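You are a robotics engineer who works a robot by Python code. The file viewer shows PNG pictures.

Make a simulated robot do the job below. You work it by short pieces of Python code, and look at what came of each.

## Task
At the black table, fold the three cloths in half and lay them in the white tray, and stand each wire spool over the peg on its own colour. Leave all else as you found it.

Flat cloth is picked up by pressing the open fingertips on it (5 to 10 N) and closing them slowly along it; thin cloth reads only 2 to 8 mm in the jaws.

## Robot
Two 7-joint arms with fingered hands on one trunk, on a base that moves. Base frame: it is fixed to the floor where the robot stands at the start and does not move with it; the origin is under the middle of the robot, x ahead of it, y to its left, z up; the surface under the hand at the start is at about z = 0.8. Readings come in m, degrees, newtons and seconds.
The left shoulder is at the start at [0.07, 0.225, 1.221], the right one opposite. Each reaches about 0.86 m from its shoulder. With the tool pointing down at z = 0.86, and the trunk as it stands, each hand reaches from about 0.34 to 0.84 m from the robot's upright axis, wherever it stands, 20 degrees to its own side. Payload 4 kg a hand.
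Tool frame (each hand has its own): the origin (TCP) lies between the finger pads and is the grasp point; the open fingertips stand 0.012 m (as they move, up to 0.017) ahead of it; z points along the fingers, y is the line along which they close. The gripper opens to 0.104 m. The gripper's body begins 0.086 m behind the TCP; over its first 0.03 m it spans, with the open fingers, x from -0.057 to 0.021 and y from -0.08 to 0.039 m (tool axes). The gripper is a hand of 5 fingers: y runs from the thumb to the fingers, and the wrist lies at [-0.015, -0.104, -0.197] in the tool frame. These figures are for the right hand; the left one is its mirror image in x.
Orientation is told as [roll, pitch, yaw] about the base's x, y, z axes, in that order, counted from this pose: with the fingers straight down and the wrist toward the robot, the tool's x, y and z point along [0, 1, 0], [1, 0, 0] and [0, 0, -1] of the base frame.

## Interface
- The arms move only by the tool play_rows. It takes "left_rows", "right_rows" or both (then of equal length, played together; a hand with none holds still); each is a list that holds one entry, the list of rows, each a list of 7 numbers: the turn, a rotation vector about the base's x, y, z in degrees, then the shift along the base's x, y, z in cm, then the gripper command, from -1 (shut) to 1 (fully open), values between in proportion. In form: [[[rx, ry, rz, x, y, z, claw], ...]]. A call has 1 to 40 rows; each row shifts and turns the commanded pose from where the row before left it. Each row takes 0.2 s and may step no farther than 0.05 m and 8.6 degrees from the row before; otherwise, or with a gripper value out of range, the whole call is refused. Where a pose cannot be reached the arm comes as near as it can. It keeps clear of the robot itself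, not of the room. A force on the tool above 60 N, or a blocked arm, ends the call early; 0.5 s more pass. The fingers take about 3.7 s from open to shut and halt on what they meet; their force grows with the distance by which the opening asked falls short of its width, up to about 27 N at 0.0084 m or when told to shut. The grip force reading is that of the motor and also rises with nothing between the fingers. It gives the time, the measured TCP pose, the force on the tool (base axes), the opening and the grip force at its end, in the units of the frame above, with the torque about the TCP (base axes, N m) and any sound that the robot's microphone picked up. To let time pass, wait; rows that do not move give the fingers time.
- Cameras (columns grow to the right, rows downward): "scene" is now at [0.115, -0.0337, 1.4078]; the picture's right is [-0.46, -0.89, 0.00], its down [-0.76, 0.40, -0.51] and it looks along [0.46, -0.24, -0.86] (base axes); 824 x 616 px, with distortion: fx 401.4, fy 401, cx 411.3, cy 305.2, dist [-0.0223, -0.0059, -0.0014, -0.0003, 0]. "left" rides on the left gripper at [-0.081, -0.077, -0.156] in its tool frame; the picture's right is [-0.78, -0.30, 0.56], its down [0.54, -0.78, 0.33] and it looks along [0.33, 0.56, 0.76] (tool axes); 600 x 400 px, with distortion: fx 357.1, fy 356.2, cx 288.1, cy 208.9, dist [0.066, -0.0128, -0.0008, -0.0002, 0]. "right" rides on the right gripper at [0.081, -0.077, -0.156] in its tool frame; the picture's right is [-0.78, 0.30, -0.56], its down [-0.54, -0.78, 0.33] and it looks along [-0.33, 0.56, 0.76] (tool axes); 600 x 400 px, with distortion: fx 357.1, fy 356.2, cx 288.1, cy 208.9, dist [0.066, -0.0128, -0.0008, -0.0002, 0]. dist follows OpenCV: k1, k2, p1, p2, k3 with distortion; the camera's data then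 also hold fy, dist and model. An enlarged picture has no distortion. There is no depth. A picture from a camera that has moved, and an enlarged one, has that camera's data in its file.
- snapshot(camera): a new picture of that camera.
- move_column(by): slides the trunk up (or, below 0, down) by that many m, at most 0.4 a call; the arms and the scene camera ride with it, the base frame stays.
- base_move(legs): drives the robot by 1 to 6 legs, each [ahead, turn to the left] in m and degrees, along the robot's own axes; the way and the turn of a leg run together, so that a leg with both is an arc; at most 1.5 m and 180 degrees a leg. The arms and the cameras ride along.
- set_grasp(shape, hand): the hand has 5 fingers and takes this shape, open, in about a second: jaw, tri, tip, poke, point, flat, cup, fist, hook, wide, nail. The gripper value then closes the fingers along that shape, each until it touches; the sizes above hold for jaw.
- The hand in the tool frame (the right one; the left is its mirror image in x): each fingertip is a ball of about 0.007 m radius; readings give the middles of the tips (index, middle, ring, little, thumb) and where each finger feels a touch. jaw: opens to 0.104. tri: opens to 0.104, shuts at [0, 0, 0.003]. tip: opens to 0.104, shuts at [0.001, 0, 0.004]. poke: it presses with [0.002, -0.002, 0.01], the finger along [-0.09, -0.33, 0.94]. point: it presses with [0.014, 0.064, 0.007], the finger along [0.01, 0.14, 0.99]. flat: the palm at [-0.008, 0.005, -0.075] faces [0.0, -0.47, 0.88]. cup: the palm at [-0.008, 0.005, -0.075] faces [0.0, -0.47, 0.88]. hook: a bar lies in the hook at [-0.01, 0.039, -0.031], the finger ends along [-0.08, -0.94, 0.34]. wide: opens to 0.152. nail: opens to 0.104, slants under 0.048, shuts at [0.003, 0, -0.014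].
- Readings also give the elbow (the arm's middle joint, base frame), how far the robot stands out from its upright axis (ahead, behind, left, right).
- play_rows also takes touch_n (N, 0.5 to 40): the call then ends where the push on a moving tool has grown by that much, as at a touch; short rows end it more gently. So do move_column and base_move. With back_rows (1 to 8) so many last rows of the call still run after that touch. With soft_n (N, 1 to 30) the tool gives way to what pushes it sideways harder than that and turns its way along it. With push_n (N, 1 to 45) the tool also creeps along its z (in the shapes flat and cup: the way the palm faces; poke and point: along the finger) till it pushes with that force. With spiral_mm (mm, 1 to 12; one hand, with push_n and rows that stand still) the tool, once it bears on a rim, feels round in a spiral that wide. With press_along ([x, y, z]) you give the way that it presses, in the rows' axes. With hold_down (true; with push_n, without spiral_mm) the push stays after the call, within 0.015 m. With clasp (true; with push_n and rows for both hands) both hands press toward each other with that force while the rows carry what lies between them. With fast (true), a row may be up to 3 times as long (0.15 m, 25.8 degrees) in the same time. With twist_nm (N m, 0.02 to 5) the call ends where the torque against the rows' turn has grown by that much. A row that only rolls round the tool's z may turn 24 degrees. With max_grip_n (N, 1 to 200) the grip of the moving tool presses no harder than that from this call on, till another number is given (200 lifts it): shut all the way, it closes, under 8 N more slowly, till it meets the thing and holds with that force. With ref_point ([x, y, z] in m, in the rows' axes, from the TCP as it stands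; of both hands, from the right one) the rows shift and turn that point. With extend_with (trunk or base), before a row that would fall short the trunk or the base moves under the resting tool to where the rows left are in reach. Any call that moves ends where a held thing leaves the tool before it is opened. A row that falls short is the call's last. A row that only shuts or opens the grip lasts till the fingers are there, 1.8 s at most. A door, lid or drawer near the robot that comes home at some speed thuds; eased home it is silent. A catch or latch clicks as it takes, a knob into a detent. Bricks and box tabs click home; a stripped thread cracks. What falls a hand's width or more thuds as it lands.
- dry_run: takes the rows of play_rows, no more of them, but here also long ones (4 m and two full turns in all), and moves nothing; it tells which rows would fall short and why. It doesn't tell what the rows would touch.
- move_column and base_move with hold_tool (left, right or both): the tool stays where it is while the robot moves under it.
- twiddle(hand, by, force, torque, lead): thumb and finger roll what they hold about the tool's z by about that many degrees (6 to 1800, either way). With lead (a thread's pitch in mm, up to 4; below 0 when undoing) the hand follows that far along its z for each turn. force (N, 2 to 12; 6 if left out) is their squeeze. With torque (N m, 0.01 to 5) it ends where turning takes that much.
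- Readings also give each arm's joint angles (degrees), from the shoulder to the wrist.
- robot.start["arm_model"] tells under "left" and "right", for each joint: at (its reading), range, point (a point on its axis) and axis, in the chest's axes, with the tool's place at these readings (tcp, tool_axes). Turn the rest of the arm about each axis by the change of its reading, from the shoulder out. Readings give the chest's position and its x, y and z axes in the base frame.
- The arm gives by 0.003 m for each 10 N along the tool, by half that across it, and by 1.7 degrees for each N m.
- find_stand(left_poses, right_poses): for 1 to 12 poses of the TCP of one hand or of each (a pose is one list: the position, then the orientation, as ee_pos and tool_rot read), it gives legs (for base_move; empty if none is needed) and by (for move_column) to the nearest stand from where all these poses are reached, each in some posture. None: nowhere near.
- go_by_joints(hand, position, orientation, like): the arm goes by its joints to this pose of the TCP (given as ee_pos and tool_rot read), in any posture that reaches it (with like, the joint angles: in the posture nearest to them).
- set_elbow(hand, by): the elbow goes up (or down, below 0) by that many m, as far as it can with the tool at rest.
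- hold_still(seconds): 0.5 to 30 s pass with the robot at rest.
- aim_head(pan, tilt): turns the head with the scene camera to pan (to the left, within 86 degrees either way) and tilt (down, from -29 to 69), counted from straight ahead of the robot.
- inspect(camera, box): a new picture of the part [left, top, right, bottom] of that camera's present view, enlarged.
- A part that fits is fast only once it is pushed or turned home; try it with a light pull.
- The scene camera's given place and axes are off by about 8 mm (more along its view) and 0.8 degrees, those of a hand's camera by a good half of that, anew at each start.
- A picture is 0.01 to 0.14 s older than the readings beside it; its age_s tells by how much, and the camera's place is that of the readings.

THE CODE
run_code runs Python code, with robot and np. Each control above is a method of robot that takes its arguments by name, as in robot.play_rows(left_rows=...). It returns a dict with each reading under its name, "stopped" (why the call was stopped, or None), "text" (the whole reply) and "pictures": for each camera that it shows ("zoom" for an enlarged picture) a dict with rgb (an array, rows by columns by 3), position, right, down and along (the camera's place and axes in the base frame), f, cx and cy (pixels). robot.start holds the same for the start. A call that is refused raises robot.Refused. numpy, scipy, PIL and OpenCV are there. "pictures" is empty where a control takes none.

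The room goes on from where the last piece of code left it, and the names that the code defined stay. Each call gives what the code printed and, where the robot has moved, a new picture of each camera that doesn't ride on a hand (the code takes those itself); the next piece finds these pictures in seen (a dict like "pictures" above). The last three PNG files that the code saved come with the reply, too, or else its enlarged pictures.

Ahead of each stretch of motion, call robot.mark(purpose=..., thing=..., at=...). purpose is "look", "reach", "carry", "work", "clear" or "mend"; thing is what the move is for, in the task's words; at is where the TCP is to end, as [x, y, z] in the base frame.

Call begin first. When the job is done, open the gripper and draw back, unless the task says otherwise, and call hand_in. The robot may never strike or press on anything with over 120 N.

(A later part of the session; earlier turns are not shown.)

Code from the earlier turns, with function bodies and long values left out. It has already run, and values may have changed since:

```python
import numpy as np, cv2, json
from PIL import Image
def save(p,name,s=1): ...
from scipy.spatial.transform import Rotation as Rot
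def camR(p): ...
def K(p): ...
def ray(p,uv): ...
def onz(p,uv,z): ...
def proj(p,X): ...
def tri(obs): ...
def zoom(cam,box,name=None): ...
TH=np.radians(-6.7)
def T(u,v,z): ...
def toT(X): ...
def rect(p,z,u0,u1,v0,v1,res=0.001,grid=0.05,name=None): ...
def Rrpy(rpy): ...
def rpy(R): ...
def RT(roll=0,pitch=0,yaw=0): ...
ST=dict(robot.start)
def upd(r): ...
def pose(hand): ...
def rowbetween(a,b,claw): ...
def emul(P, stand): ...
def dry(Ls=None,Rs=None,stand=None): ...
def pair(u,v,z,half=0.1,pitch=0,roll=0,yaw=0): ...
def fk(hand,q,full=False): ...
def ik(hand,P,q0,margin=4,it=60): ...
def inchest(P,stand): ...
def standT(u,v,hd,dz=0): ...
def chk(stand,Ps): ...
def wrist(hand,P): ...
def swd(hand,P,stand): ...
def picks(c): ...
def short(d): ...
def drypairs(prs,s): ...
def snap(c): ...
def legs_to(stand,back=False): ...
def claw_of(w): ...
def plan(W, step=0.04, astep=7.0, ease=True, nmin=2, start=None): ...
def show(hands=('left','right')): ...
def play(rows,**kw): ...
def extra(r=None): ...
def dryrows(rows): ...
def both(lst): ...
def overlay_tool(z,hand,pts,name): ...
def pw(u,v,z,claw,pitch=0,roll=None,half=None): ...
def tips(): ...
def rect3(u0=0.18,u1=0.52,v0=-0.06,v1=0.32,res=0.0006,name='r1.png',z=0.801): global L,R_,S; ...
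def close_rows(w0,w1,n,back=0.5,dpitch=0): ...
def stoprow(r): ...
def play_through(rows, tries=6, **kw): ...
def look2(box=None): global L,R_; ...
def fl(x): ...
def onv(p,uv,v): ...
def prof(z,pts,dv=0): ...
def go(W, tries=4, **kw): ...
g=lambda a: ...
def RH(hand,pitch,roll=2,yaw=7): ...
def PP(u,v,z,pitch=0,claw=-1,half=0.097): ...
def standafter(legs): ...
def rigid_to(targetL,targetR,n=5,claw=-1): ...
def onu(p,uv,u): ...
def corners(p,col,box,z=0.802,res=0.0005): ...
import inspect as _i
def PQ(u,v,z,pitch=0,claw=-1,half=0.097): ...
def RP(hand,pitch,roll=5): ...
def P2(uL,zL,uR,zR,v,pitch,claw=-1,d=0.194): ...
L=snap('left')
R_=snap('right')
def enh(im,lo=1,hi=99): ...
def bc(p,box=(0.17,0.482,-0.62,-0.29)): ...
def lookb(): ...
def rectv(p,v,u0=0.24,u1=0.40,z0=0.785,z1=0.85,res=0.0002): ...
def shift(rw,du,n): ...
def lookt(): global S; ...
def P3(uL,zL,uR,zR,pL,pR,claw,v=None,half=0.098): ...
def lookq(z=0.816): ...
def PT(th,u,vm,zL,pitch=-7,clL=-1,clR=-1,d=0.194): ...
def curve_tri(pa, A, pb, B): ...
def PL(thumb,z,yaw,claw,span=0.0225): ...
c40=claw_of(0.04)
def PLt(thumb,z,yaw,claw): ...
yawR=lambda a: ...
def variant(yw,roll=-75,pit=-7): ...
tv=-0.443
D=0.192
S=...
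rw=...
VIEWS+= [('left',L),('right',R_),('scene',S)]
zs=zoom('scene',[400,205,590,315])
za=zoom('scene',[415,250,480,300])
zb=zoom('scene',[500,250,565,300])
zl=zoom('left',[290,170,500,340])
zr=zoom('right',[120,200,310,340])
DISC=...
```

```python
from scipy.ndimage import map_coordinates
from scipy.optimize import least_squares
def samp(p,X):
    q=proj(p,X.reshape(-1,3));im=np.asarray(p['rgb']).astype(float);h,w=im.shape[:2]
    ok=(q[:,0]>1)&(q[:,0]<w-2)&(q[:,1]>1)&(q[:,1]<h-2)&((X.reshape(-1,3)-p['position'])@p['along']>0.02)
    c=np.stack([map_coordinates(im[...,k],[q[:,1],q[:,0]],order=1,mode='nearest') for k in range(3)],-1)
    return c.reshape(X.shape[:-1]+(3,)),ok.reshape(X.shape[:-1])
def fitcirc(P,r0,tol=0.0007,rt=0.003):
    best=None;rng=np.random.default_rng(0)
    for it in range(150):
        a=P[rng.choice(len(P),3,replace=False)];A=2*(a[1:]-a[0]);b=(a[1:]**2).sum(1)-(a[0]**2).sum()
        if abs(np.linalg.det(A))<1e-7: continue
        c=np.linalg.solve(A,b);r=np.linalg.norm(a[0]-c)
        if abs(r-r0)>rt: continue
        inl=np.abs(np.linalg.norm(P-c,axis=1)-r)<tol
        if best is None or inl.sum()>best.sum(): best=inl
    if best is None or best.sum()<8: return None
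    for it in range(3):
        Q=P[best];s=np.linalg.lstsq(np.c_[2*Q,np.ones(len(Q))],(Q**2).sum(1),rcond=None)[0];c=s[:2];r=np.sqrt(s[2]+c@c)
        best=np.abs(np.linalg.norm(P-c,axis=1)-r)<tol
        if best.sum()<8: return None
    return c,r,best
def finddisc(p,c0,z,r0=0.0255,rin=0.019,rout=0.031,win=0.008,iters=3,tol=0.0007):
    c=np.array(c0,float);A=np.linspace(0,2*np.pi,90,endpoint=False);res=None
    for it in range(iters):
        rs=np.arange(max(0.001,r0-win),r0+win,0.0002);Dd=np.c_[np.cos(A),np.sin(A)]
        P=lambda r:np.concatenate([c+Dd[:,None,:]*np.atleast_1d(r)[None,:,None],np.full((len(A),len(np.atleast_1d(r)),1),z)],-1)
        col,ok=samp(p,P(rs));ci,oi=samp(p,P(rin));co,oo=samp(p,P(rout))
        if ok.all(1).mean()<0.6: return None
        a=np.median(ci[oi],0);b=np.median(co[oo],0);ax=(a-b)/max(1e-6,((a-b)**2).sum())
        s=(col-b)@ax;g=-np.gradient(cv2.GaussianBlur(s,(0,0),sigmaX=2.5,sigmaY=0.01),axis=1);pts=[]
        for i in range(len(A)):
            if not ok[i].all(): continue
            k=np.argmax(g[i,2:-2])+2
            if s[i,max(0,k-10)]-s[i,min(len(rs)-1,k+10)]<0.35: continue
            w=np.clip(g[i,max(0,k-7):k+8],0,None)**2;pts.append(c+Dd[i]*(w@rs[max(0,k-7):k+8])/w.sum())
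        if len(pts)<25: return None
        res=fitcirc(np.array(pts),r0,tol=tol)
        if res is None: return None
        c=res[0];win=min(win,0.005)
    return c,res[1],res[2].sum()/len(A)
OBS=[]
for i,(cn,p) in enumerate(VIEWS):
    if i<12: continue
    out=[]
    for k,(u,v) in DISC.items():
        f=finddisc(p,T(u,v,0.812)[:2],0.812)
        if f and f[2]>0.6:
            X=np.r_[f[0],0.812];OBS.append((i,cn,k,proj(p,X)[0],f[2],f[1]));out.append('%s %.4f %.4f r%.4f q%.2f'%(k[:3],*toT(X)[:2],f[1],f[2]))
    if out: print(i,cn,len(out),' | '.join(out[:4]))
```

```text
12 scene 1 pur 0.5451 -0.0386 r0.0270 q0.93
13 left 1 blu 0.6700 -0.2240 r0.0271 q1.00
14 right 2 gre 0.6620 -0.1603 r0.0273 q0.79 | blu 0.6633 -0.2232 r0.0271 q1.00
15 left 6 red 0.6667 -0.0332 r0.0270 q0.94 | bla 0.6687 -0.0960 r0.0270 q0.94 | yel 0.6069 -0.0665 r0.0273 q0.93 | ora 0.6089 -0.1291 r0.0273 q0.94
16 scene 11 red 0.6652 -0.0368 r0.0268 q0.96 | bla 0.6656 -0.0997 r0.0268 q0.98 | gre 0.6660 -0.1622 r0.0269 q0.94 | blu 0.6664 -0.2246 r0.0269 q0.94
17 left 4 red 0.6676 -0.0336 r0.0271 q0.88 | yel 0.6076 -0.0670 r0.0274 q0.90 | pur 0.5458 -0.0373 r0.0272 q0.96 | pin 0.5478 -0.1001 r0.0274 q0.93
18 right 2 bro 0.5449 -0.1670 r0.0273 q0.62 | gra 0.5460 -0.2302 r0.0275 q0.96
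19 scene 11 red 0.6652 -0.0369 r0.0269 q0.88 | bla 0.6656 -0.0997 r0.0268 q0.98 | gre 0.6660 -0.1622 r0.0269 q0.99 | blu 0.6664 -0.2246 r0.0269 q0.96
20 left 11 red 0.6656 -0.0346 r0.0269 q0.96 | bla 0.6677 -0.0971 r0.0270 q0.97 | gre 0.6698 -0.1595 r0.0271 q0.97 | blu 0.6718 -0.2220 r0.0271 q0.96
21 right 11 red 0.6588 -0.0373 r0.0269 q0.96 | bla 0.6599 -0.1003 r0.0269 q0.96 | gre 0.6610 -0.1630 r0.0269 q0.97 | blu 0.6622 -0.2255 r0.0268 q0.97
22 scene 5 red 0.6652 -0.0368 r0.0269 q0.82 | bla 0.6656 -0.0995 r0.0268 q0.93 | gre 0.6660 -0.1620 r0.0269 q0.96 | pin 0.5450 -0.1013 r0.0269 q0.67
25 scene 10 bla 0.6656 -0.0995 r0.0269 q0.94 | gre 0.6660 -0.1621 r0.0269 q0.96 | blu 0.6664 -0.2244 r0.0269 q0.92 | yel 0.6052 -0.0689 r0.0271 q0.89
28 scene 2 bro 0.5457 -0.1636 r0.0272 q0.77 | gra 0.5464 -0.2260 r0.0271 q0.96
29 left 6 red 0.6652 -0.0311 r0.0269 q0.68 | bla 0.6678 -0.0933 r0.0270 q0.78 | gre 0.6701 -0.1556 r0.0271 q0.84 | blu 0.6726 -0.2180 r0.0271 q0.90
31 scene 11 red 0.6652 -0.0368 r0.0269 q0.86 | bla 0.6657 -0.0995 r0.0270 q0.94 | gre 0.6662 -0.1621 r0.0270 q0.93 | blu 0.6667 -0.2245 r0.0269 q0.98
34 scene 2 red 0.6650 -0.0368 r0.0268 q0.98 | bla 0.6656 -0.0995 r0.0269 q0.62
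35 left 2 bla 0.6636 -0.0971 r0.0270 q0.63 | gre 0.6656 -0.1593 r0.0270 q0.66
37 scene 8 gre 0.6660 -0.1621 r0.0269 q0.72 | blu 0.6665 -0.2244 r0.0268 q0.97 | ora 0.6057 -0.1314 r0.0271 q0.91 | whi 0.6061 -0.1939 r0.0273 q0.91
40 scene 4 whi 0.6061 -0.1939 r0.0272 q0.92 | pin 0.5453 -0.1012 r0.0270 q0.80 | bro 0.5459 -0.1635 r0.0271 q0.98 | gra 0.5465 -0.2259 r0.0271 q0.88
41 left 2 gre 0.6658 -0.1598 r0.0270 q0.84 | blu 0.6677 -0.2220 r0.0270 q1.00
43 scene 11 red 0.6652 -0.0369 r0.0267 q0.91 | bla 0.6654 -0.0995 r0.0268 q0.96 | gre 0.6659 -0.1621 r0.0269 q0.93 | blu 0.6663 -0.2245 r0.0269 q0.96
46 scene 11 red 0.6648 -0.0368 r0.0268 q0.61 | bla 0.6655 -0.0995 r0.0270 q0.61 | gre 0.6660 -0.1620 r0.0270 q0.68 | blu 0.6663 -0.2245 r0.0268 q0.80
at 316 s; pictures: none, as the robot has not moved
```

```python
GRID=dict(red=(1,1.5),black=(1,0.5),green=(1,-0.5),blue=(1,-1.5),yellow=(0,1),orange=(0,0),white=(0,-1),purple=(-1,1.5),pink=(-1,0.5),brown=(-1,-0.5),gray=(-1,-1.5))
CAL={c:np.zeros(6) for c in('scene','left','right')}
def cor(p,cn,x=None):
    x=CAL[cn] if x is None else x
    R=camR(p);R2=R@Rot.from_rotvec(x[3:]).as_matrix();q=dict(p)
    q['position']=np.asarray(p['position'])+R@x[:3];q['right'],q['down'],q['along']=R2.T;return q
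def bpos(b,k,dz=0):
    i,j=GRID[k];c,s=np.cos(b[3]),np.sin(b[3]);a=np.array([i*b[4],j*b[5]])
    return np.array([b[0]+c*a[0]-s*a[1],b[1]+s*a[0]+c*a[1],b[2]+dz])
CN=['scene','left','right'];SIG={'scene':[.004,.004,.007]+[np.radians(.5)]*3,'left':[.0025,.0025,.004]+[np.radians(.28)]*3};SIG['right']=SIG['left']
vid=sorted({o[0] for o in OBS})
def resid(x,OBS=OBS,extra_=None):
    cal={c:x[6*i:6*i+6] for i,c in enumerate(CN)};b=x[18:24];pv=x[24:].reshape(-1,6);r=[]
    for n,i in enumerate(vid):
        cn,p=VIEWS[i];q=cor(cor(p,cn,cal[cn]),cn,pv[n]);oo=[o for o in OBS if o[0]==i]
        pr=proj(q,np.array([bpos(b,o[2]) for o in oo]))
        r+=list(((pr-np.array([o[3] for o in oo]))/np.array([0.15 if o[4]>0.85 else 0.4 for o in oo])[:,None]).ravel())
        r+=list(pv[n]/np.r_[[0.0004]*3,[np.radians(0.06)]*3])
    for c in CN: r+=list(cal[c]/np.array(SIG[c]))
    if extra_: r+=extra_(cal,b)
    return np.array(r)
x0=np.r_[np.zeros(18),T(0.604,-0.132,0.812),TH,0.06,0.0625,np.zeros(6*len(vid))]
sol=least_squares(resid,x0,x_scale=0.001,loss='soft_l1');x=sol.x
cov=np.linalg.inv(sol.jac.T@sol.jac);sd=np.sqrt(np.diag(cov))
print('rms',np.sqrt(np.mean(sol.fun**2)))
for i,c in enumerate(CN): print(c,(x[6*i:6*i+3]*1000).round(1),np.degrees(x[6*i+3:6*i+6]).round(2),'sd',(sd[6*i:6*i+3]*1000).round(1),np.degrees(sd[6*i+3:6*i+6]).round(2))
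print('board',toT(x[18:21]),np.degrees(x[21]),x[22:24],'sd',(sd[18:24]*1000).round(2))
```

```text
rms 0.2775417269319359
scene [0.7 3.  3.1] [ 0.42 -0.02 -0.72] sd [1.6 2.1 2.4] [0.12 0.1  0.08]
left [ 1.3 -0.6 -1.7] [0.02 0.05 0.34] sd [1.5 1.4 2.2] [0.09 0.08 0.07]
right [-2.2 -4.7  4.2] [ 0.15  0.38 -0.12] sd [1.7 1.4 2.2] [0.13 0.14 0.1 ]
board [ 0.6042 -0.1325  0.8147] -5.280012768285315 [0.06  0.062] sd [0.97 1.04 2.74 1.65 0.13 0.09]
at 316 s; pictures: none, as the robot has not moved
```

```python
for i,c in enumerate(CN): CAL[c]=x[6*i:6*i+6].copy()
def zcor(z,p,cn):
    # an enlarged picture with the mount error of its camera p taken out
    R=camR(p);dR=R@Rot.from_rotvec(CAL[cn][3:]).as_matrix()@R.T;q=dict(z)
    q['position']=np.asarray(z['position'])+R@CAL[cn][:3];q['right'],q['down'],q['along']=(dR@camR(z)).T;return q
ims=[];ZT={}
for hd,box in(('left',[200,180,340,290]),('right',[260,180,400,290])):
    p=snap(hd);z=zoom(hd,box);ZT[hd]=(p,z);q=zcor(z,p,hd);im=enh(z['rgb']).copy();im=cv2.resize(im,None,fx=1.5,fy=1.5,interpolation=cv2.INTER_CUBIC)
    P,R=pose(hd)
    for t in ST[hd+'_fingertips']:
        X=P+R@np.array(t);c=proj(q,X)[0]*1.5+0.25;rr=q['f']*0.0072/((X-q['position'])@q['along'])*1.5
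        cv2.circle(im,(int(c[0]),int(c[1])),int(rr),(0,255,0),1);cv2.circle(im,(int(c[0]),int(c[1])),2,(0,255,0),-1)
    ims.append(im);print(ST[hd+'_fingertips'])
Image.fromarray(np.hstack(ims)).save('r1.png')
```

```text
[[-0.0058, 0.0272, 0.0045], [0.0106, 0.0272, 0.004], [0.0279, 0.0277, -0.0001], [0.0427, 0.0284, -0.0121], [0.0, -0.0277, 0.0039]]
[[0.0059, 0.026, 0.0043], [-0.0112, 0.027, 0.0042], [-0.0268, 0.0271, -0.0001], [-0.0432, 0.0284, -0.0119], [-0.0005, -0.0272, 0.0031]]
at 316 s; pictures: r1.png
```

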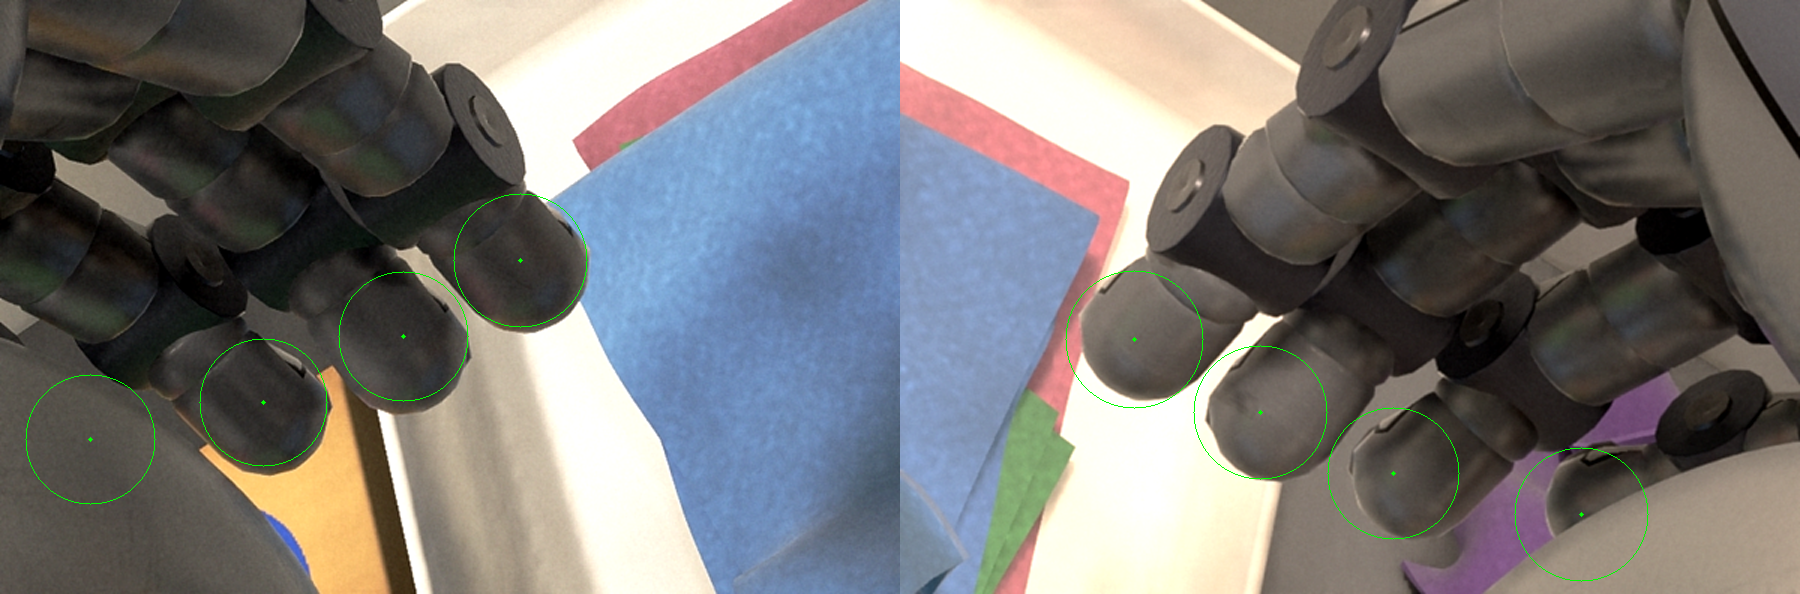

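```python
TIPOBS=[]
for hd,pts in(('left',[(522,263),(404,344),(265,408)]),('right',[(247,333),(374,411),(518,470)])):
    p,z=ZT[hd];P,R=pose(hd)
    for t,uv in zip(ST[hd+'_fingertips'],pts):
        o,d=ray(z,((uv[0]-0.25)/1.5,(uv[1]-0.25)/1.5));TIPOBS.append((hd,p,P+R@np.array(t),proj(p,o+d*0.2)[0]))
def ex(cal,b):
    r=[]
    for hd,p,X,uv in TIPOBS: r+=list((proj(cor(p,hd,cal[hd]),X)[0]-uv)/1.2)
    return r
sol=least_squares(lambda x:resid(x,extra_=ex),x,x_scale=0.001,loss='soft_l1');x=sol.x
cov=np.linalg.inv(sol.jac.T@sol.jac);sd=np.sqrt(np.diag(cov))
def rep():
    for i,c in enumerate(CN): print(c,(x[6*i:6*i+3]*1000).round(1),np.degrees(x[6*i+3:6*i+6]).round(2),'sd',(sd[6*i:6*i+3]*1000).round(1),np.degrees(sd[6*i+3:6*i+6]).round(2));CAL[c]=x[6*i:6*i+6].copy()
    print('board',toT(x[18:21]),np.degrees(x[21]),x[22:24],'sd',(sd[18:24]*1000).round(2))
rep();print(np.round(sol.fun[-12:],1))
# board corners, top and bottom, in close views
Image.fromarray(np.hstack([VIEWS[21][1]['rgb'],VIEWS[20][1]['rgb']]).astype(np.uint8)).resize((1800,600),Image.LANCZOS).save('r1.png')
Image.fromarray(np.hstack([VIEWS[18][1]['rgb'],VIEWS[17][1]['rgb']]).astype(np.uint8)).resize((1800,600),Image.LANCZOS).save('r2.png')
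```

```text
scene [-0.1  3.6  4.1] [ 0.44  0.01 -0.68] sd [1.3 1.6 1.3] [0.12 0.1  0.08]
left [ 1.2 -0.4 -0.4] [0.03 0.08 0.37] sd [0.5 0.5 0.9] [0.09 0.07 0.07]
right [-3.6 -4.3  5.2] [ 0.19  0.45 -0.05] sd [0.7 0.6 1. ] [0.12 0.13 0.1 ]
board [ 0.6049 -0.1322  0.8136] -5.327894032420978 [0.06  0.062] sd [0.66 0.48 0.86 1.57 0.12 0.09]
[-0.1 -0.5 -0.2 -1.1 -0.4 -0.8 -0.2  0.8 -0.2  0.1 -1.8  0.4]
at 316 s; pictures: r1.png, r2.png
```

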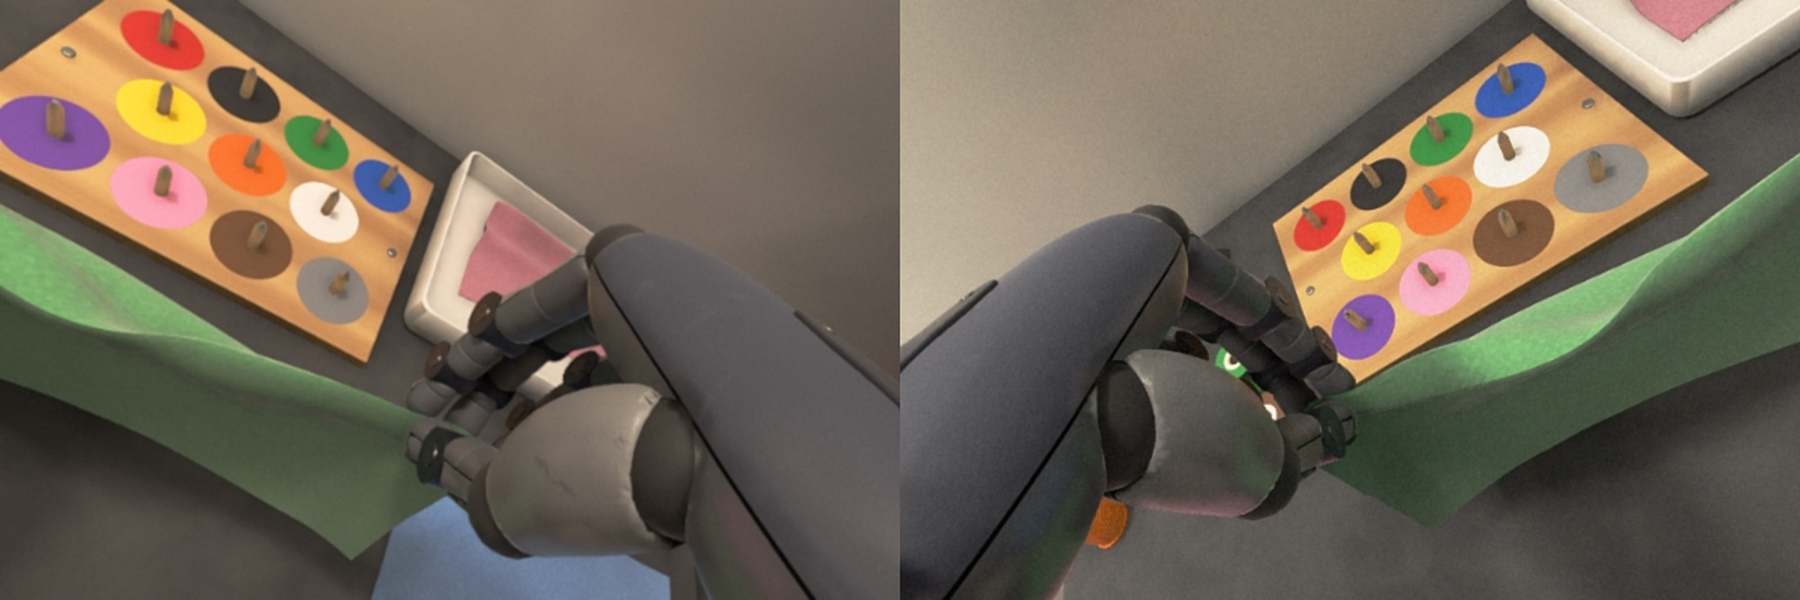

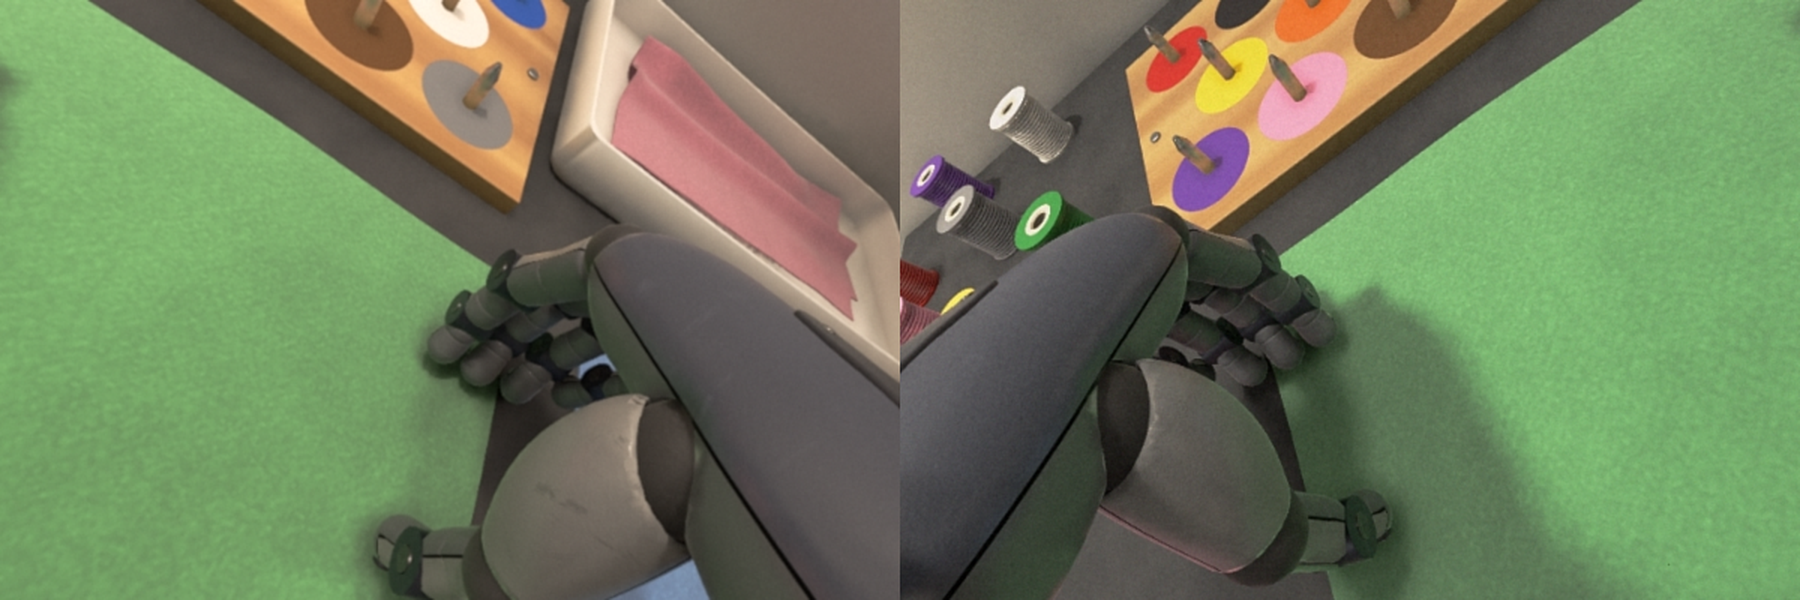

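```python
BRD=x[18:24].copy()
S=snap('scene')
za=zoom('scene',[462,298,512,345]);zb=zoom('scene',[352,285,402,325])
ZA,ZB=zcor(za,S,'scene'),zcor(zb,S,'scene')
Image.fromarray(np.hstack([enh(za['rgb']),zb['rgb']]).astype(np.uint8)).save('r1.png')
def crop(p,box,k): return cv2.resize(np.asarray(p['rgb']).astype(np.uint8)[box[1]:box[3],box[0]:box[2]],None,fx=k,fy=k,interpolation=cv2.INTER_CUBIC)
Image.fromarray(np.hstack([crop(VIEWS[26][1],[475,300,600,400],6),crop(VIEWS[30][1],[290,40,415,140],6)])).save('r2.png')
Image.fromarray(np.hstack([crop(VIEWS[18][1],[270,20,370,120],6),crop(VIEWS[17][1],[165,10,315,110],6)])).save('r3.png')
```

```text
at 316 s; pictures: r1.png, r2.png, r3.png
```

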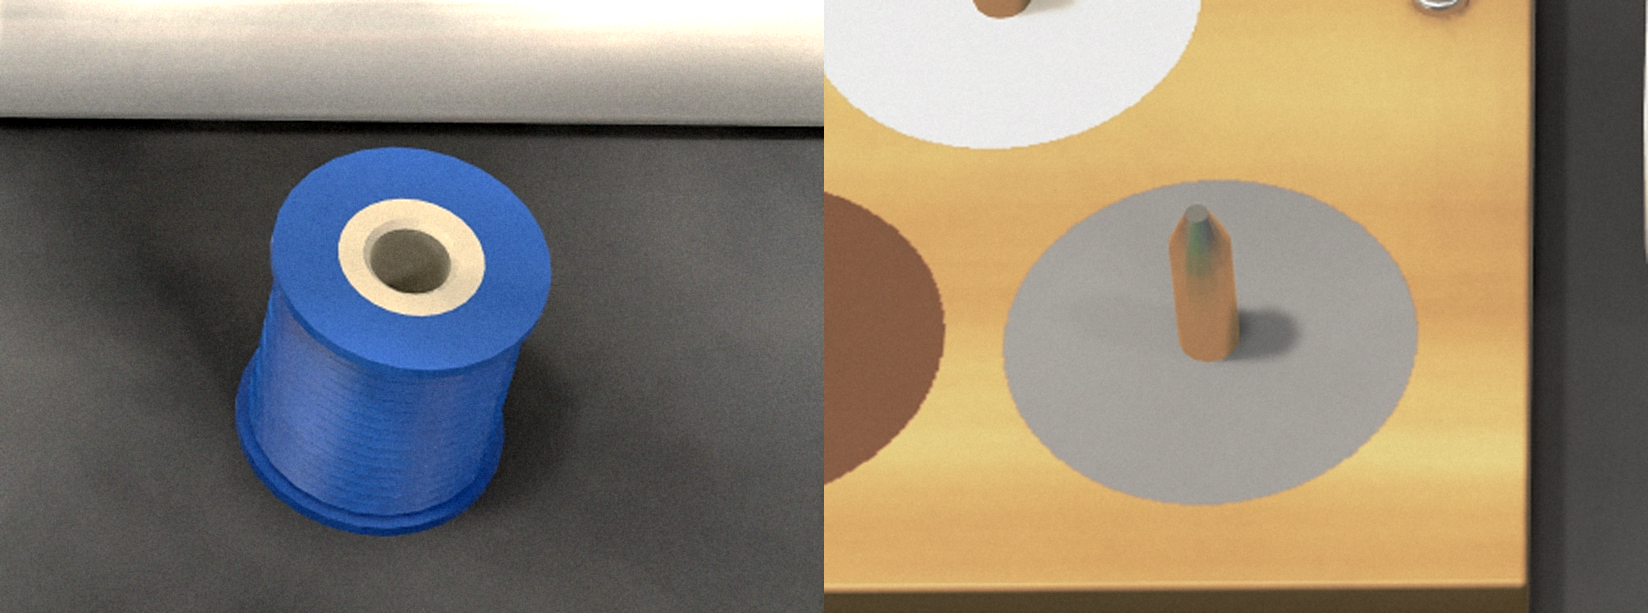

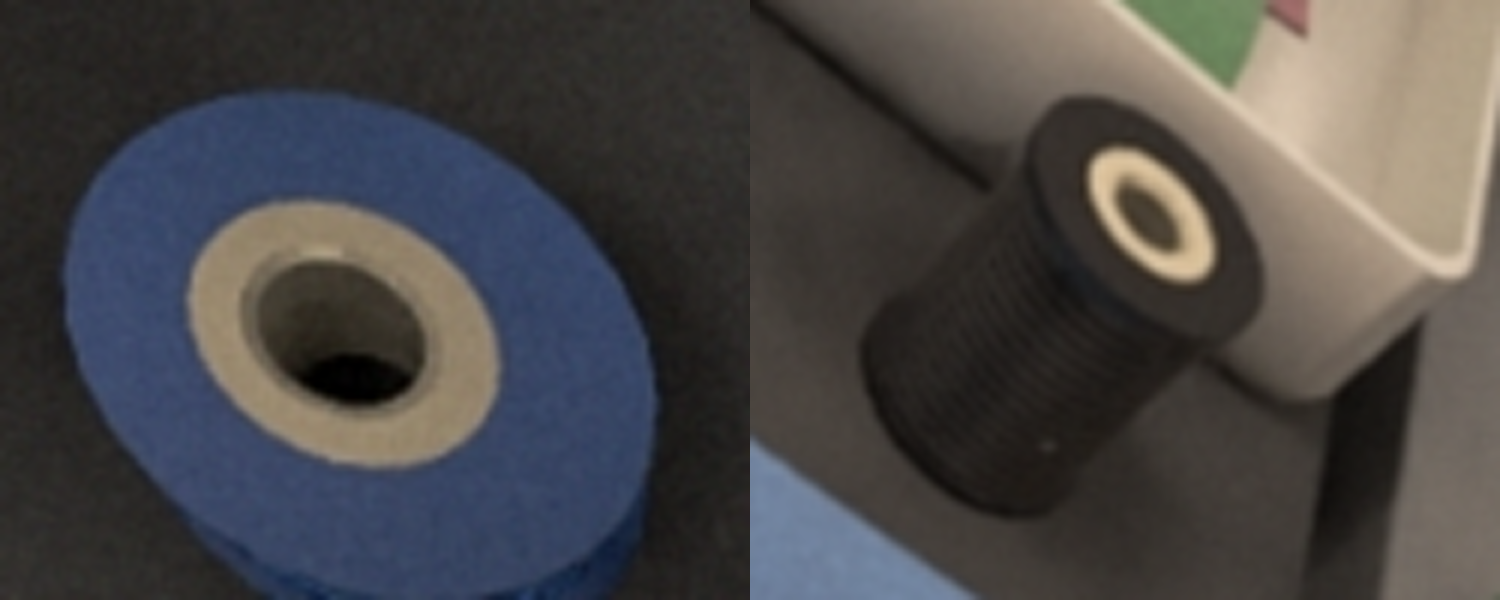

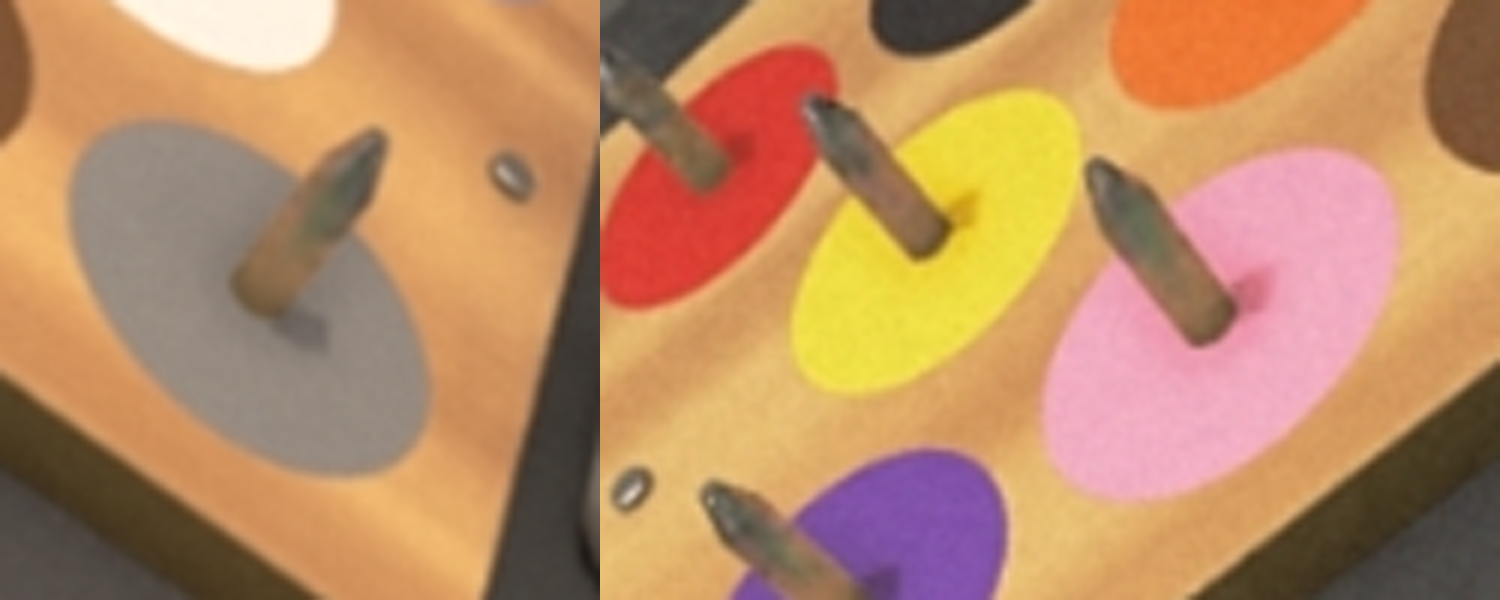

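```python
CV=lambda i:cor(VIEWS[i][1],VIEWS[i][0])
pc=lambda box,k,uv:(box[0]+(uv[0]+0.5)/k-0.5,box[1]+(uv[1]+0.5)/k-0.5)
Xb,e=tri([(ZA,(411.5,257.5)),(CV(26),pc([475,300],6,(344,332)))]);print('blue top',toT(Xb),e)
zt=Xb[2]
rr=lambda p,a,b,z:np.linalg.norm(onz(p,a,z)-onz(p,b,z))
print('flange dia',rr(ZA,(271,245),(551,275),zt),'ring',rr(ZA,(338,250),(486,265),zt),'mouth',rr(ZA,(363,253),(460,263),zt),'bore',rr(ZA,(371,257),(451,266),zt))
print('foot dia',rr(ZA,(236,405),(504,436),0.8015),'foot centre',toT(onz(ZA,(370,421),0.8015)),'wire dia',rr(ZA,(256,395),(500,420),0.806))
Xp,e=tri([(ZB,(1197-824,213)),(CV(18),pc([270,20],6,(376,134)))]);print('gray tip',toT(Xp),e,'disc',toT(bpos(BRD,'gray')))
print('peg dia',rr(ZB,(1177-824,337),(1240-824,337),0.8136),'tip dia',rr(ZB,(1186-824,213),(1209-824,213),Xp[2]))
for nm,uv in(('pink',(1099-600,163)),('yellow',(815-600,99))):
    o,d=ray(CV(17),pc([165,10],6,uv));b=bpos(BRD,nm);t=((b-o)[:2]@d[:2])/(d[:2]@d[:2]);print(nm,toT(o+d*t)-toT(b))
# ring fits of the blue and black spools in all views
for nm,c0 in(('blue',Xb[:2]),('black',T(0.507,-0.547,0)[:2])):
    rays=[]
    for i in range(12,len(VIEWS)):
        q=CV(i);f=finddisc(q,c0,zt,r0=0.010,rin=0.0085,rout=0.014,win=0.005,tol=0.0005)
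        if f and f[2]>0.6: print(nm,i,VIEWS[i][0],toT(np.r_[f[0],zt]),round(f[1],4),round(f[2],2))
```

```text
blue top [ 0.5042 -0.4307  0.8407] [0.00010402160280315617, 0.00010402160280310875]
flange dia 0.0380627268581684 ring 0.0201248081586713 mouth 0.013189168067484694 bore 0.010873739236408568
foot dia 0.03804479230586441 foot centre [ 0.5043 -0.4309  0.8015] wire dia 0.034435308980650635
gray tip [ 0.5472 -0.2267  0.8386] [0.0005664270558839314, 0.0005664270558837104] disc [ 0.5471 -0.2266  0.8136]
peg dia 0.008252927602653946 tip dia 0.0029367858604093158
pink [ 0.0001 -0.0009  0.0254]
yellow [ 0.0002 -0.0009  0.0249]
blue 12 scene [ 0.5052 -0.4307  0.8407] 0.0101 0.97
blue 16 scene [ 0.5051 -0.4304  0.8407] 0.0101 0.98
blue 19 scene [ 0.5051 -0.4305  0.8407] 0.0101 0.96
blue 25 scene [ 0.5053 -0.4304  0.8407] 0.0101 0.94
blue 26 left [ 0.5046 -0.4303  0.8407] 0.01 1.0
blue 28 scene [ 0.5052 -0.4301  0.8407] 0.0101 0.98
blue 29 left [ 0.5076 -0.4302  0.8407] 0.0102 0.73
blue 31 scene [ 0.5055 -0.4303  0.8407] 0.0102 0.93
blue 37 scene [ 0.5053 -0.4302  0.8407] 0.0101 0.98
blue 40 scene [ 0.5056 -0.4301  0.8407] 0.0102 0.96
blue 43 scene [ 0.5051 -0.4303  0.8407] 0.0101 0.97
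blue 46 scene [ 0.5054 -0.4302  0.8407] 0.0102 0.97
black 12 scene [ 0.5137 -0.5479  0.8407] 0.0102 0.94
black 16 scene [ 0.5137 -0.5476  0.8407] 0.0102 0.84
black 19 scene [ 0.5137 -0.5476  0.8407] 0.0102 0.94
black 25 scene [ 0.5138 -0.5474  0.8407] 0.0102 0.94
black 28 scene [ 0.5138 -0.5473  0.8407] 0.0102 0.98
black 30 right [ 0.5142 -0.5473  0.8407] 0.0103 1.0
black 31 scene [ 0.5141 -0.5476  0.8407] 0.0102 1.0
black 33 right [ 0.5129 -0.547   0.8407] 0.0102 0.71
black 37 scene [ 0.5139 -0.5475  0.8407] 0.0102 0.99
black 40 scene [ 0.5142 -0.5474  0.8407] 0.0103 0.94
black 43 scene [ 0.5141 -0.5477  0.8407] 0.0101 0.92
black 46 scene [ 0.5141 -0.5474  0.8407] 0.0102 0.98
at 316 s; pictures: none, as the robot has not moved
```

```python
SP0=dict(brown=(0.50,0.044),green=(0.562,0.058),yellow=(0.53,0.124),orange=(0.51,0.234),pink=(0.582,0.205),gray=(0.638,0.141),red=(0.658,0.246),purple=(0.718,0.187),white=(0.712,0.093),blue=(0.505,-0.4305),black=(0.514,-0.5474))
ZTOP=0.8407
q=CV(43);rect(q,ZTOP,0.45,0.78,-0.02,0.32,res=0.0005,name='r1.png')
q=CV(17);print([ (i,VIEWS[i][0]) for i in range(12,len(VIEWS)) if VIEWS[i][0]!='scene' and 0<proj(CV(i),T(0.64,0.14,ZTOP))[0][0]<600 and 0<proj(CV(i),T(0.64,0.14,ZTOP))[0][1]<400])
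import inspect as _i
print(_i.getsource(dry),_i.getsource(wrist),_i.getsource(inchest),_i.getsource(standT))
```

```text
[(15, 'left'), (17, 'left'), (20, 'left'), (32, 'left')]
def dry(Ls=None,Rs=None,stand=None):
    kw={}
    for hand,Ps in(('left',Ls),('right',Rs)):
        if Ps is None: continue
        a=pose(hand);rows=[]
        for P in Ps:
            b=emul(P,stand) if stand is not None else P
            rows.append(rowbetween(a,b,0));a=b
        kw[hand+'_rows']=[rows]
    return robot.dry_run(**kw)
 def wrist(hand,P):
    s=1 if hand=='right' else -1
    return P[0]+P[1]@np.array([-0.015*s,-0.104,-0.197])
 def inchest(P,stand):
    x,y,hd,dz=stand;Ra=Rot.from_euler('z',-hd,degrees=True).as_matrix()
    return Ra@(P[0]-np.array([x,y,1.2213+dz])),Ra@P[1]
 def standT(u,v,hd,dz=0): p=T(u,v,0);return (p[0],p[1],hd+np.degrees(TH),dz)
at 316 s; pictures: r1.png
```

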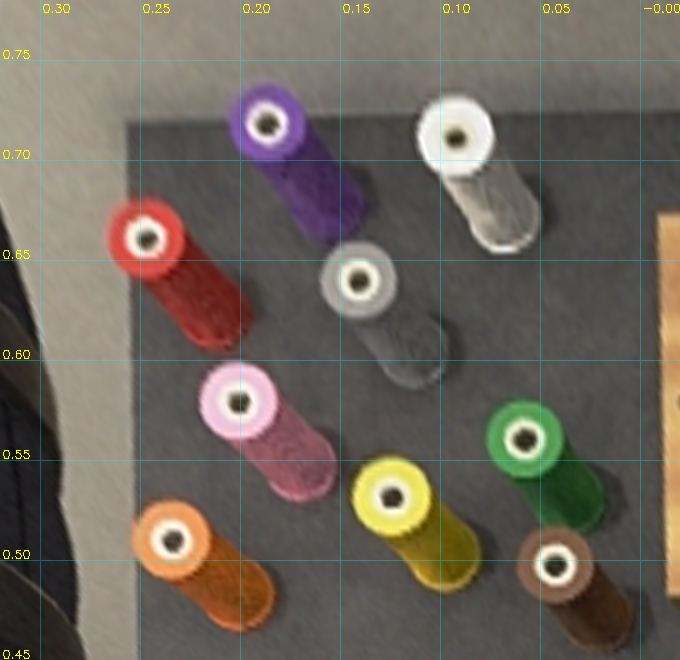

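```python
def findspool(q,c0,z=ZTOP,verbose=False):
    out={}
    f=finddisc(q,c0,z,r0=0.006,rin=0.003,rout=0.0083,win=0.004,tol=0.0005)
    if f and f[2]>0.5: out['hole']=f;c0=f[0]
    f=finddisc(q,c0,z,r0=0.010,rin=0.0083,rout=0.014,win=0.003,tol=0.0004)
    if f and f[2]>0.5 and abs(f[1]-0.0101)<0.0007: out['ring']=f;c0=f[0]
    f=finddisc(q,c0,z,r0=0.019,rin=0.015,rout=0.023,win=0.003,tol=0.0004)
    if f and f[2]>0.35 and abs(f[1]-0.019)<0.0008: out['flange']=f
    if verbose: print({k:(toT(np.r_[f[0],z])[:2].round(4).tolist(),round(float(f[1]),4),round(float(f[2]),2)) for k,f in out.items()})
    for k in('ring','hole','flange'):
        if k in out: return np.r_[out[k][0],z]
SPL={}
for k,(u,v) in SP0.items():
    print(k,end=' ');SPL[k]=findspool(CV(43),T(u,v,0)[:2],verbose=True)
def RG(yaw,pitch=-2.0,roll=0,hand='left'):
    return Rot.from_rotvec([0,0,np.radians(yaw)]).as_matrix()@RT(roll,pitch,0)
stand=(*ST['robot x, y, heading'],0)
for k in SPL:
    g=SPL[k].copy();g[2]=0.8345;b=bpos(BRD,k);b[2]=0.8475
    sh=np.array([0.033,-0.073]);a=np.degrees(np.arctan2(*(toT(g)[:2]-sh)[::-1]));a2=np.degrees(np.arctan2(*(toT(b)[:2]-sh)[::-1]))
    print(k,'dir',round(a),'swd',round(swd('left',(g,RG(a)),stand),3),round(swd('left',(g,RG(0)),stand),3),'peg dir',round(a2),round(swd('left',(b,RG(0)),stand),3))
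g=SPL['purple'].copy();g[2]=0.8345
for pit in(-2,-4,-6): print(pit,short(dry([(T(0.6,0,0.92),RG(10)),(g+[0,0,0.07],RG(28,pit)),(g,RG(28,pit))])))
```

```text
brown {'hole': ([0.4973, 0.0424], 0.0055, 0.93), 'ring': ([0.4978, 0.0425], 0.0102, 0.79), 'flange': ([0.4979, 0.0426], 0.019, 0.78)}
green {'hole': ([0.5601, 0.0575], 0.0058, 0.77), 'ring': ([0.5608, 0.0579], 0.0103, 0.79), 'flange': ([0.5606, 0.0578], 0.019, 0.84)}
yellow {'hole': ([0.5311, 0.1242], 0.0053, 0.92), 'ring': ([0.5316, 0.1242], 0.0101, 0.81), 'flange': ([0.5318, 0.1243], 0.0194, 0.8)}
orange {'hole': ([0.5101, 0.2337], 0.0052, 0.77), 'ring': ([0.5105, 0.2347], 0.0099, 0.67), 'flange': ([0.5105, 0.2346], 0.0192, 0.73)}
pink {'hole': ([0.579, 0.2005], 0.0054, 0.9), 'ring': ([0.5792, 0.201], 0.0103, 0.73), 'flange': ([0.5795, 0.2011], 0.0192, 0.68)}
gray {'hole': ([0.6398, 0.1407], 0.005, 0.8), 'ring': ([0.6401, 0.1407], 0.0103, 0.88), 'flange': ([0.64, 0.1407], 0.0191, 0.68)}
red {'hole': ([0.6596, 0.2458], 0.0049, 0.61), 'ring': ([0.6607, 0.247], 0.01, 0.63), 'flange': ([0.6611, 0.2477], 0.0198, 0.43)}
purple {'hole': ([0.7176, 0.1869], 0.0051, 0.71), 'ring': ([0.7185, 0.1867], 0.0103, 0.73), 'flange': ([0.7184, 0.1864], 0.0189, 0.41)}
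white {'hole': ([0.7113, 0.0922], 0.0045, 0.64), 'flange': ([0.7119, 0.0927], 0.0194, 0.59)}
blue {'hole': ([0.5046, -0.4303], 0.0055, 0.9), 'ring': ([0.505, -0.4302], 0.0102, 0.92), 'flange': ([0.5054, -0.4303], 0.0191, 0.62)}
black {'hole': ([0.5132, -0.5473], 0.0054, 0.97), 'ring': ([0.5141, -0.5476], 0.0101, 0.82)}
brown dir 14 swd 0.417 0.425 peg dir -10 0.448
green dir 14 swd 0.476 0.484 peg dir -8 0.558
yellow dir 22 swd 0.469 0.484 peg dir 0 0.495
orange dir 33 swd 0.498 0.527 peg dir -6 0.498
pink dir 27 swd 0.538 0.558 peg dir -3 0.441
gray dir 19 swd 0.568 0.581 peg dir -17 0.464
red dir 27 swd 0.626 0.647 peg dir 3 0.553
purple dir 21 swd 0.653 0.667 peg dir 4 0.442
white dir 14 swd 0.62 0.627 peg dir -12 0.509
blue dir -37 swd 0.52 0.535 peg dir -13 0.571
black dir -45 swd 0.598 0.622 peg dir -2 0.552
-2 {'left hand would fall short': 'row 3 (row 3: joint 4 at its end (1 is at the shoulder); short by 0.023 m and 0.0 degrees; the last pose is in reach with the trunk moved by -0.05 m; with extend_with the robot looks for a place from which the rows are in reach)'}
-4 {'every row is in reach': ''}
-6 {'every row is in reach': ''}
at 316 s; pictures: scene
```

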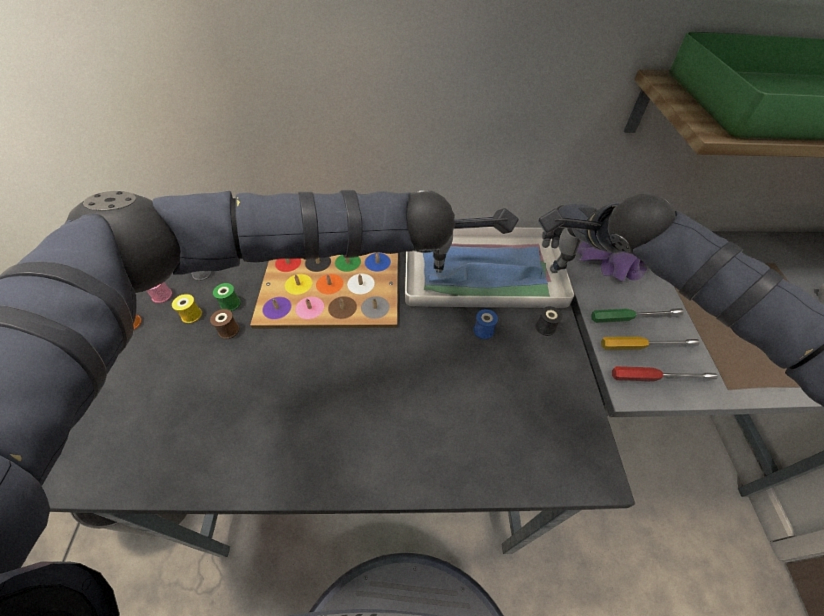

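```python
S=snap('scene');za=zoom('scene',[605,50,705,150]);zb=zoom('scene',[520,190,620,290]);R_=snap('right');zc=zoom('right',[260,120,460,300])
ZA=zcor(za,S,'scene');ZB=zcor(zb,S,'scene');ZC=zcor(zc,R_,'right')
Image.fromarray(np.hstack([za['rgb'],zb['rgb']]).astype(np.uint8)).save('r1.png')
Image.fromarray(np.hstack([enh(zc['rgb'])])).save('r2.png')
Image.fromarray(np.hstack([crop(VIEWS[36][1],[450,60,600,200],4),crop(VIEWS[43][1],[0,330,150,470],4)])).save('r3.png')
```

```text
at 316 s; pictures: r1.png, r2.png, r3.png
```

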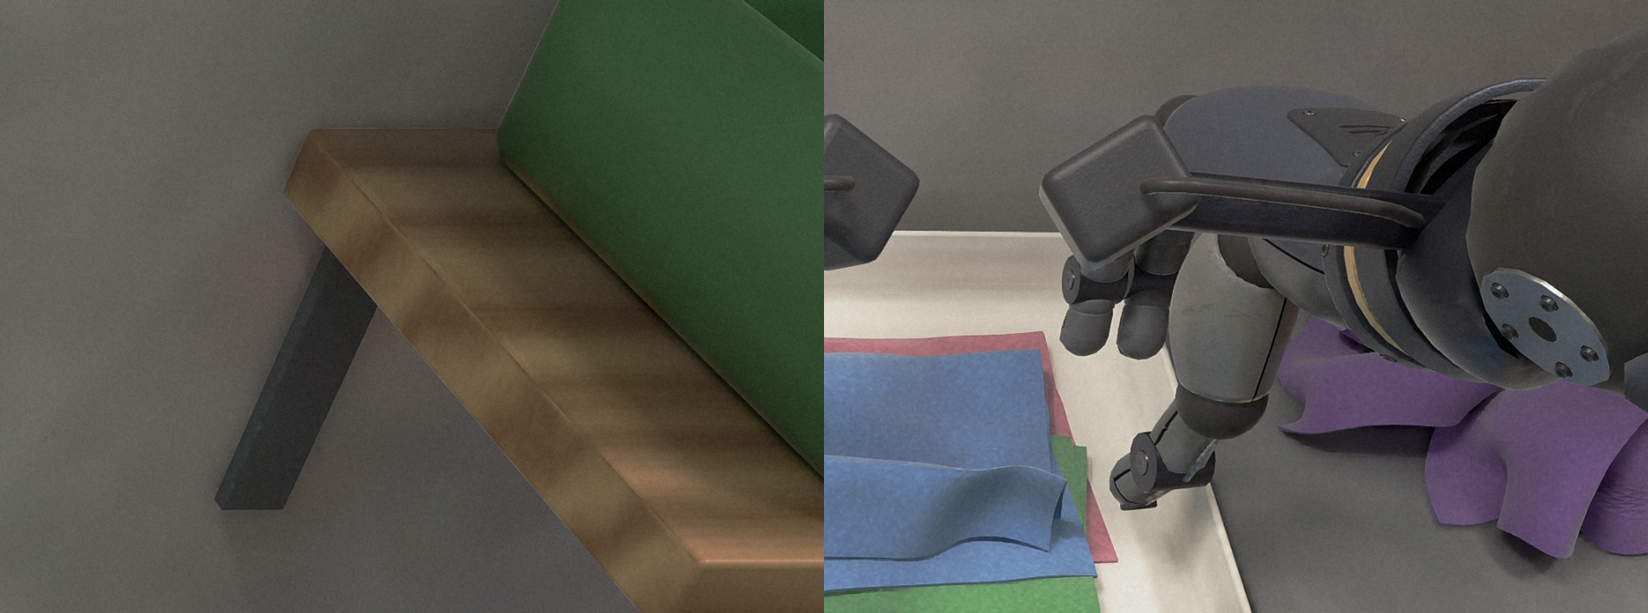

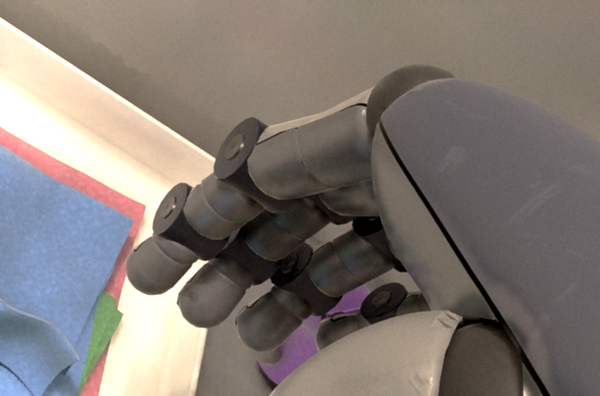

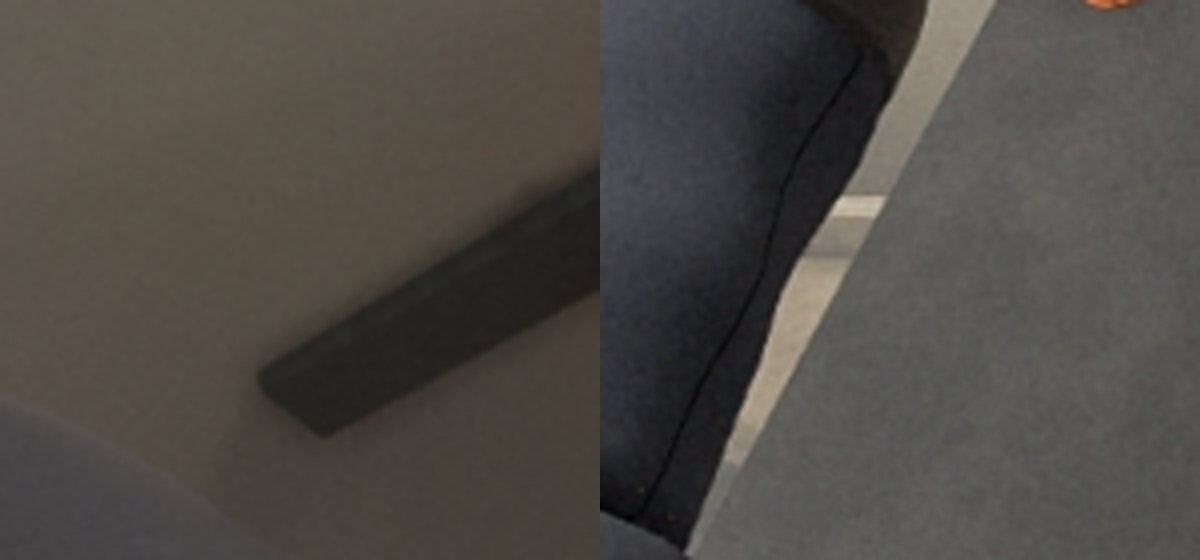

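```python
X,e=tri([(ZA,(283,509)),(CV(36),pc([450,60],4,(325,436)))]);print('bracket front',toT(X),e)
X,e=tri([(ZA,(215,500)),(CV(36),pc([450,60],4,(257,377)))]);print('bracket at wall',toT(X),e)
print('skirting foot',toT(onz(CV(43),pc([0,330],4,(830-600,247)),0.0)),'top',[toT(onz(CV(43),pc([0,330],4,(860-600,197)),z)) for z in(0.08,0.1)])
q=CV(43)
for uv in[(153,234),(300,233),(400,232.5)]: print('table back edge',toT(onz(q,uv,0.8005)))
P,R=pose('right');o,d=None,None
for nm,uv in(('DIP',(171,207)),('PIP',(235,148))):
    o,d=ray(ZC,uv);o=R.T@(o-P);d=R.T@d;t=(0.0145-o[0])/d[0];print(nm,(o+d*t).round(4))
o,d=ray(ZC,(405,95));o=R.T@(o-P);d=R.T@d;print('MCP',(o+d*(0.008-o[0])/d[0]).round(4))
```

```text
bracket front [ 0.7841 -0.704   1.041 ] [0.0006155421883669954, 0.00061554218836674]
bracket at wall [ 0.7882 -0.6843  1.0409] [3.2838170165178036e-06, 3.283817016542897e-06]
skirting foot [0.7465 1.0776 0.    ] top [array([0.7602, 0.999 , 0.08  ]), array([0.75  , 0.9796, 0.1   ])]
table back edge [0.7613 0.2953 0.8005]
table back edge [ 0.7694 -0.0407  0.8005]
table back edge [ 0.775  -0.268   0.8005]
DIP [ 0.0145  0.034  -0.0111]
PIP [ 0.0145  0.0426 -0.0316]
MCP [ 0.008   0.0391 -0.074 ]
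at 316 s; pictures: none, as the robot has not moved
```

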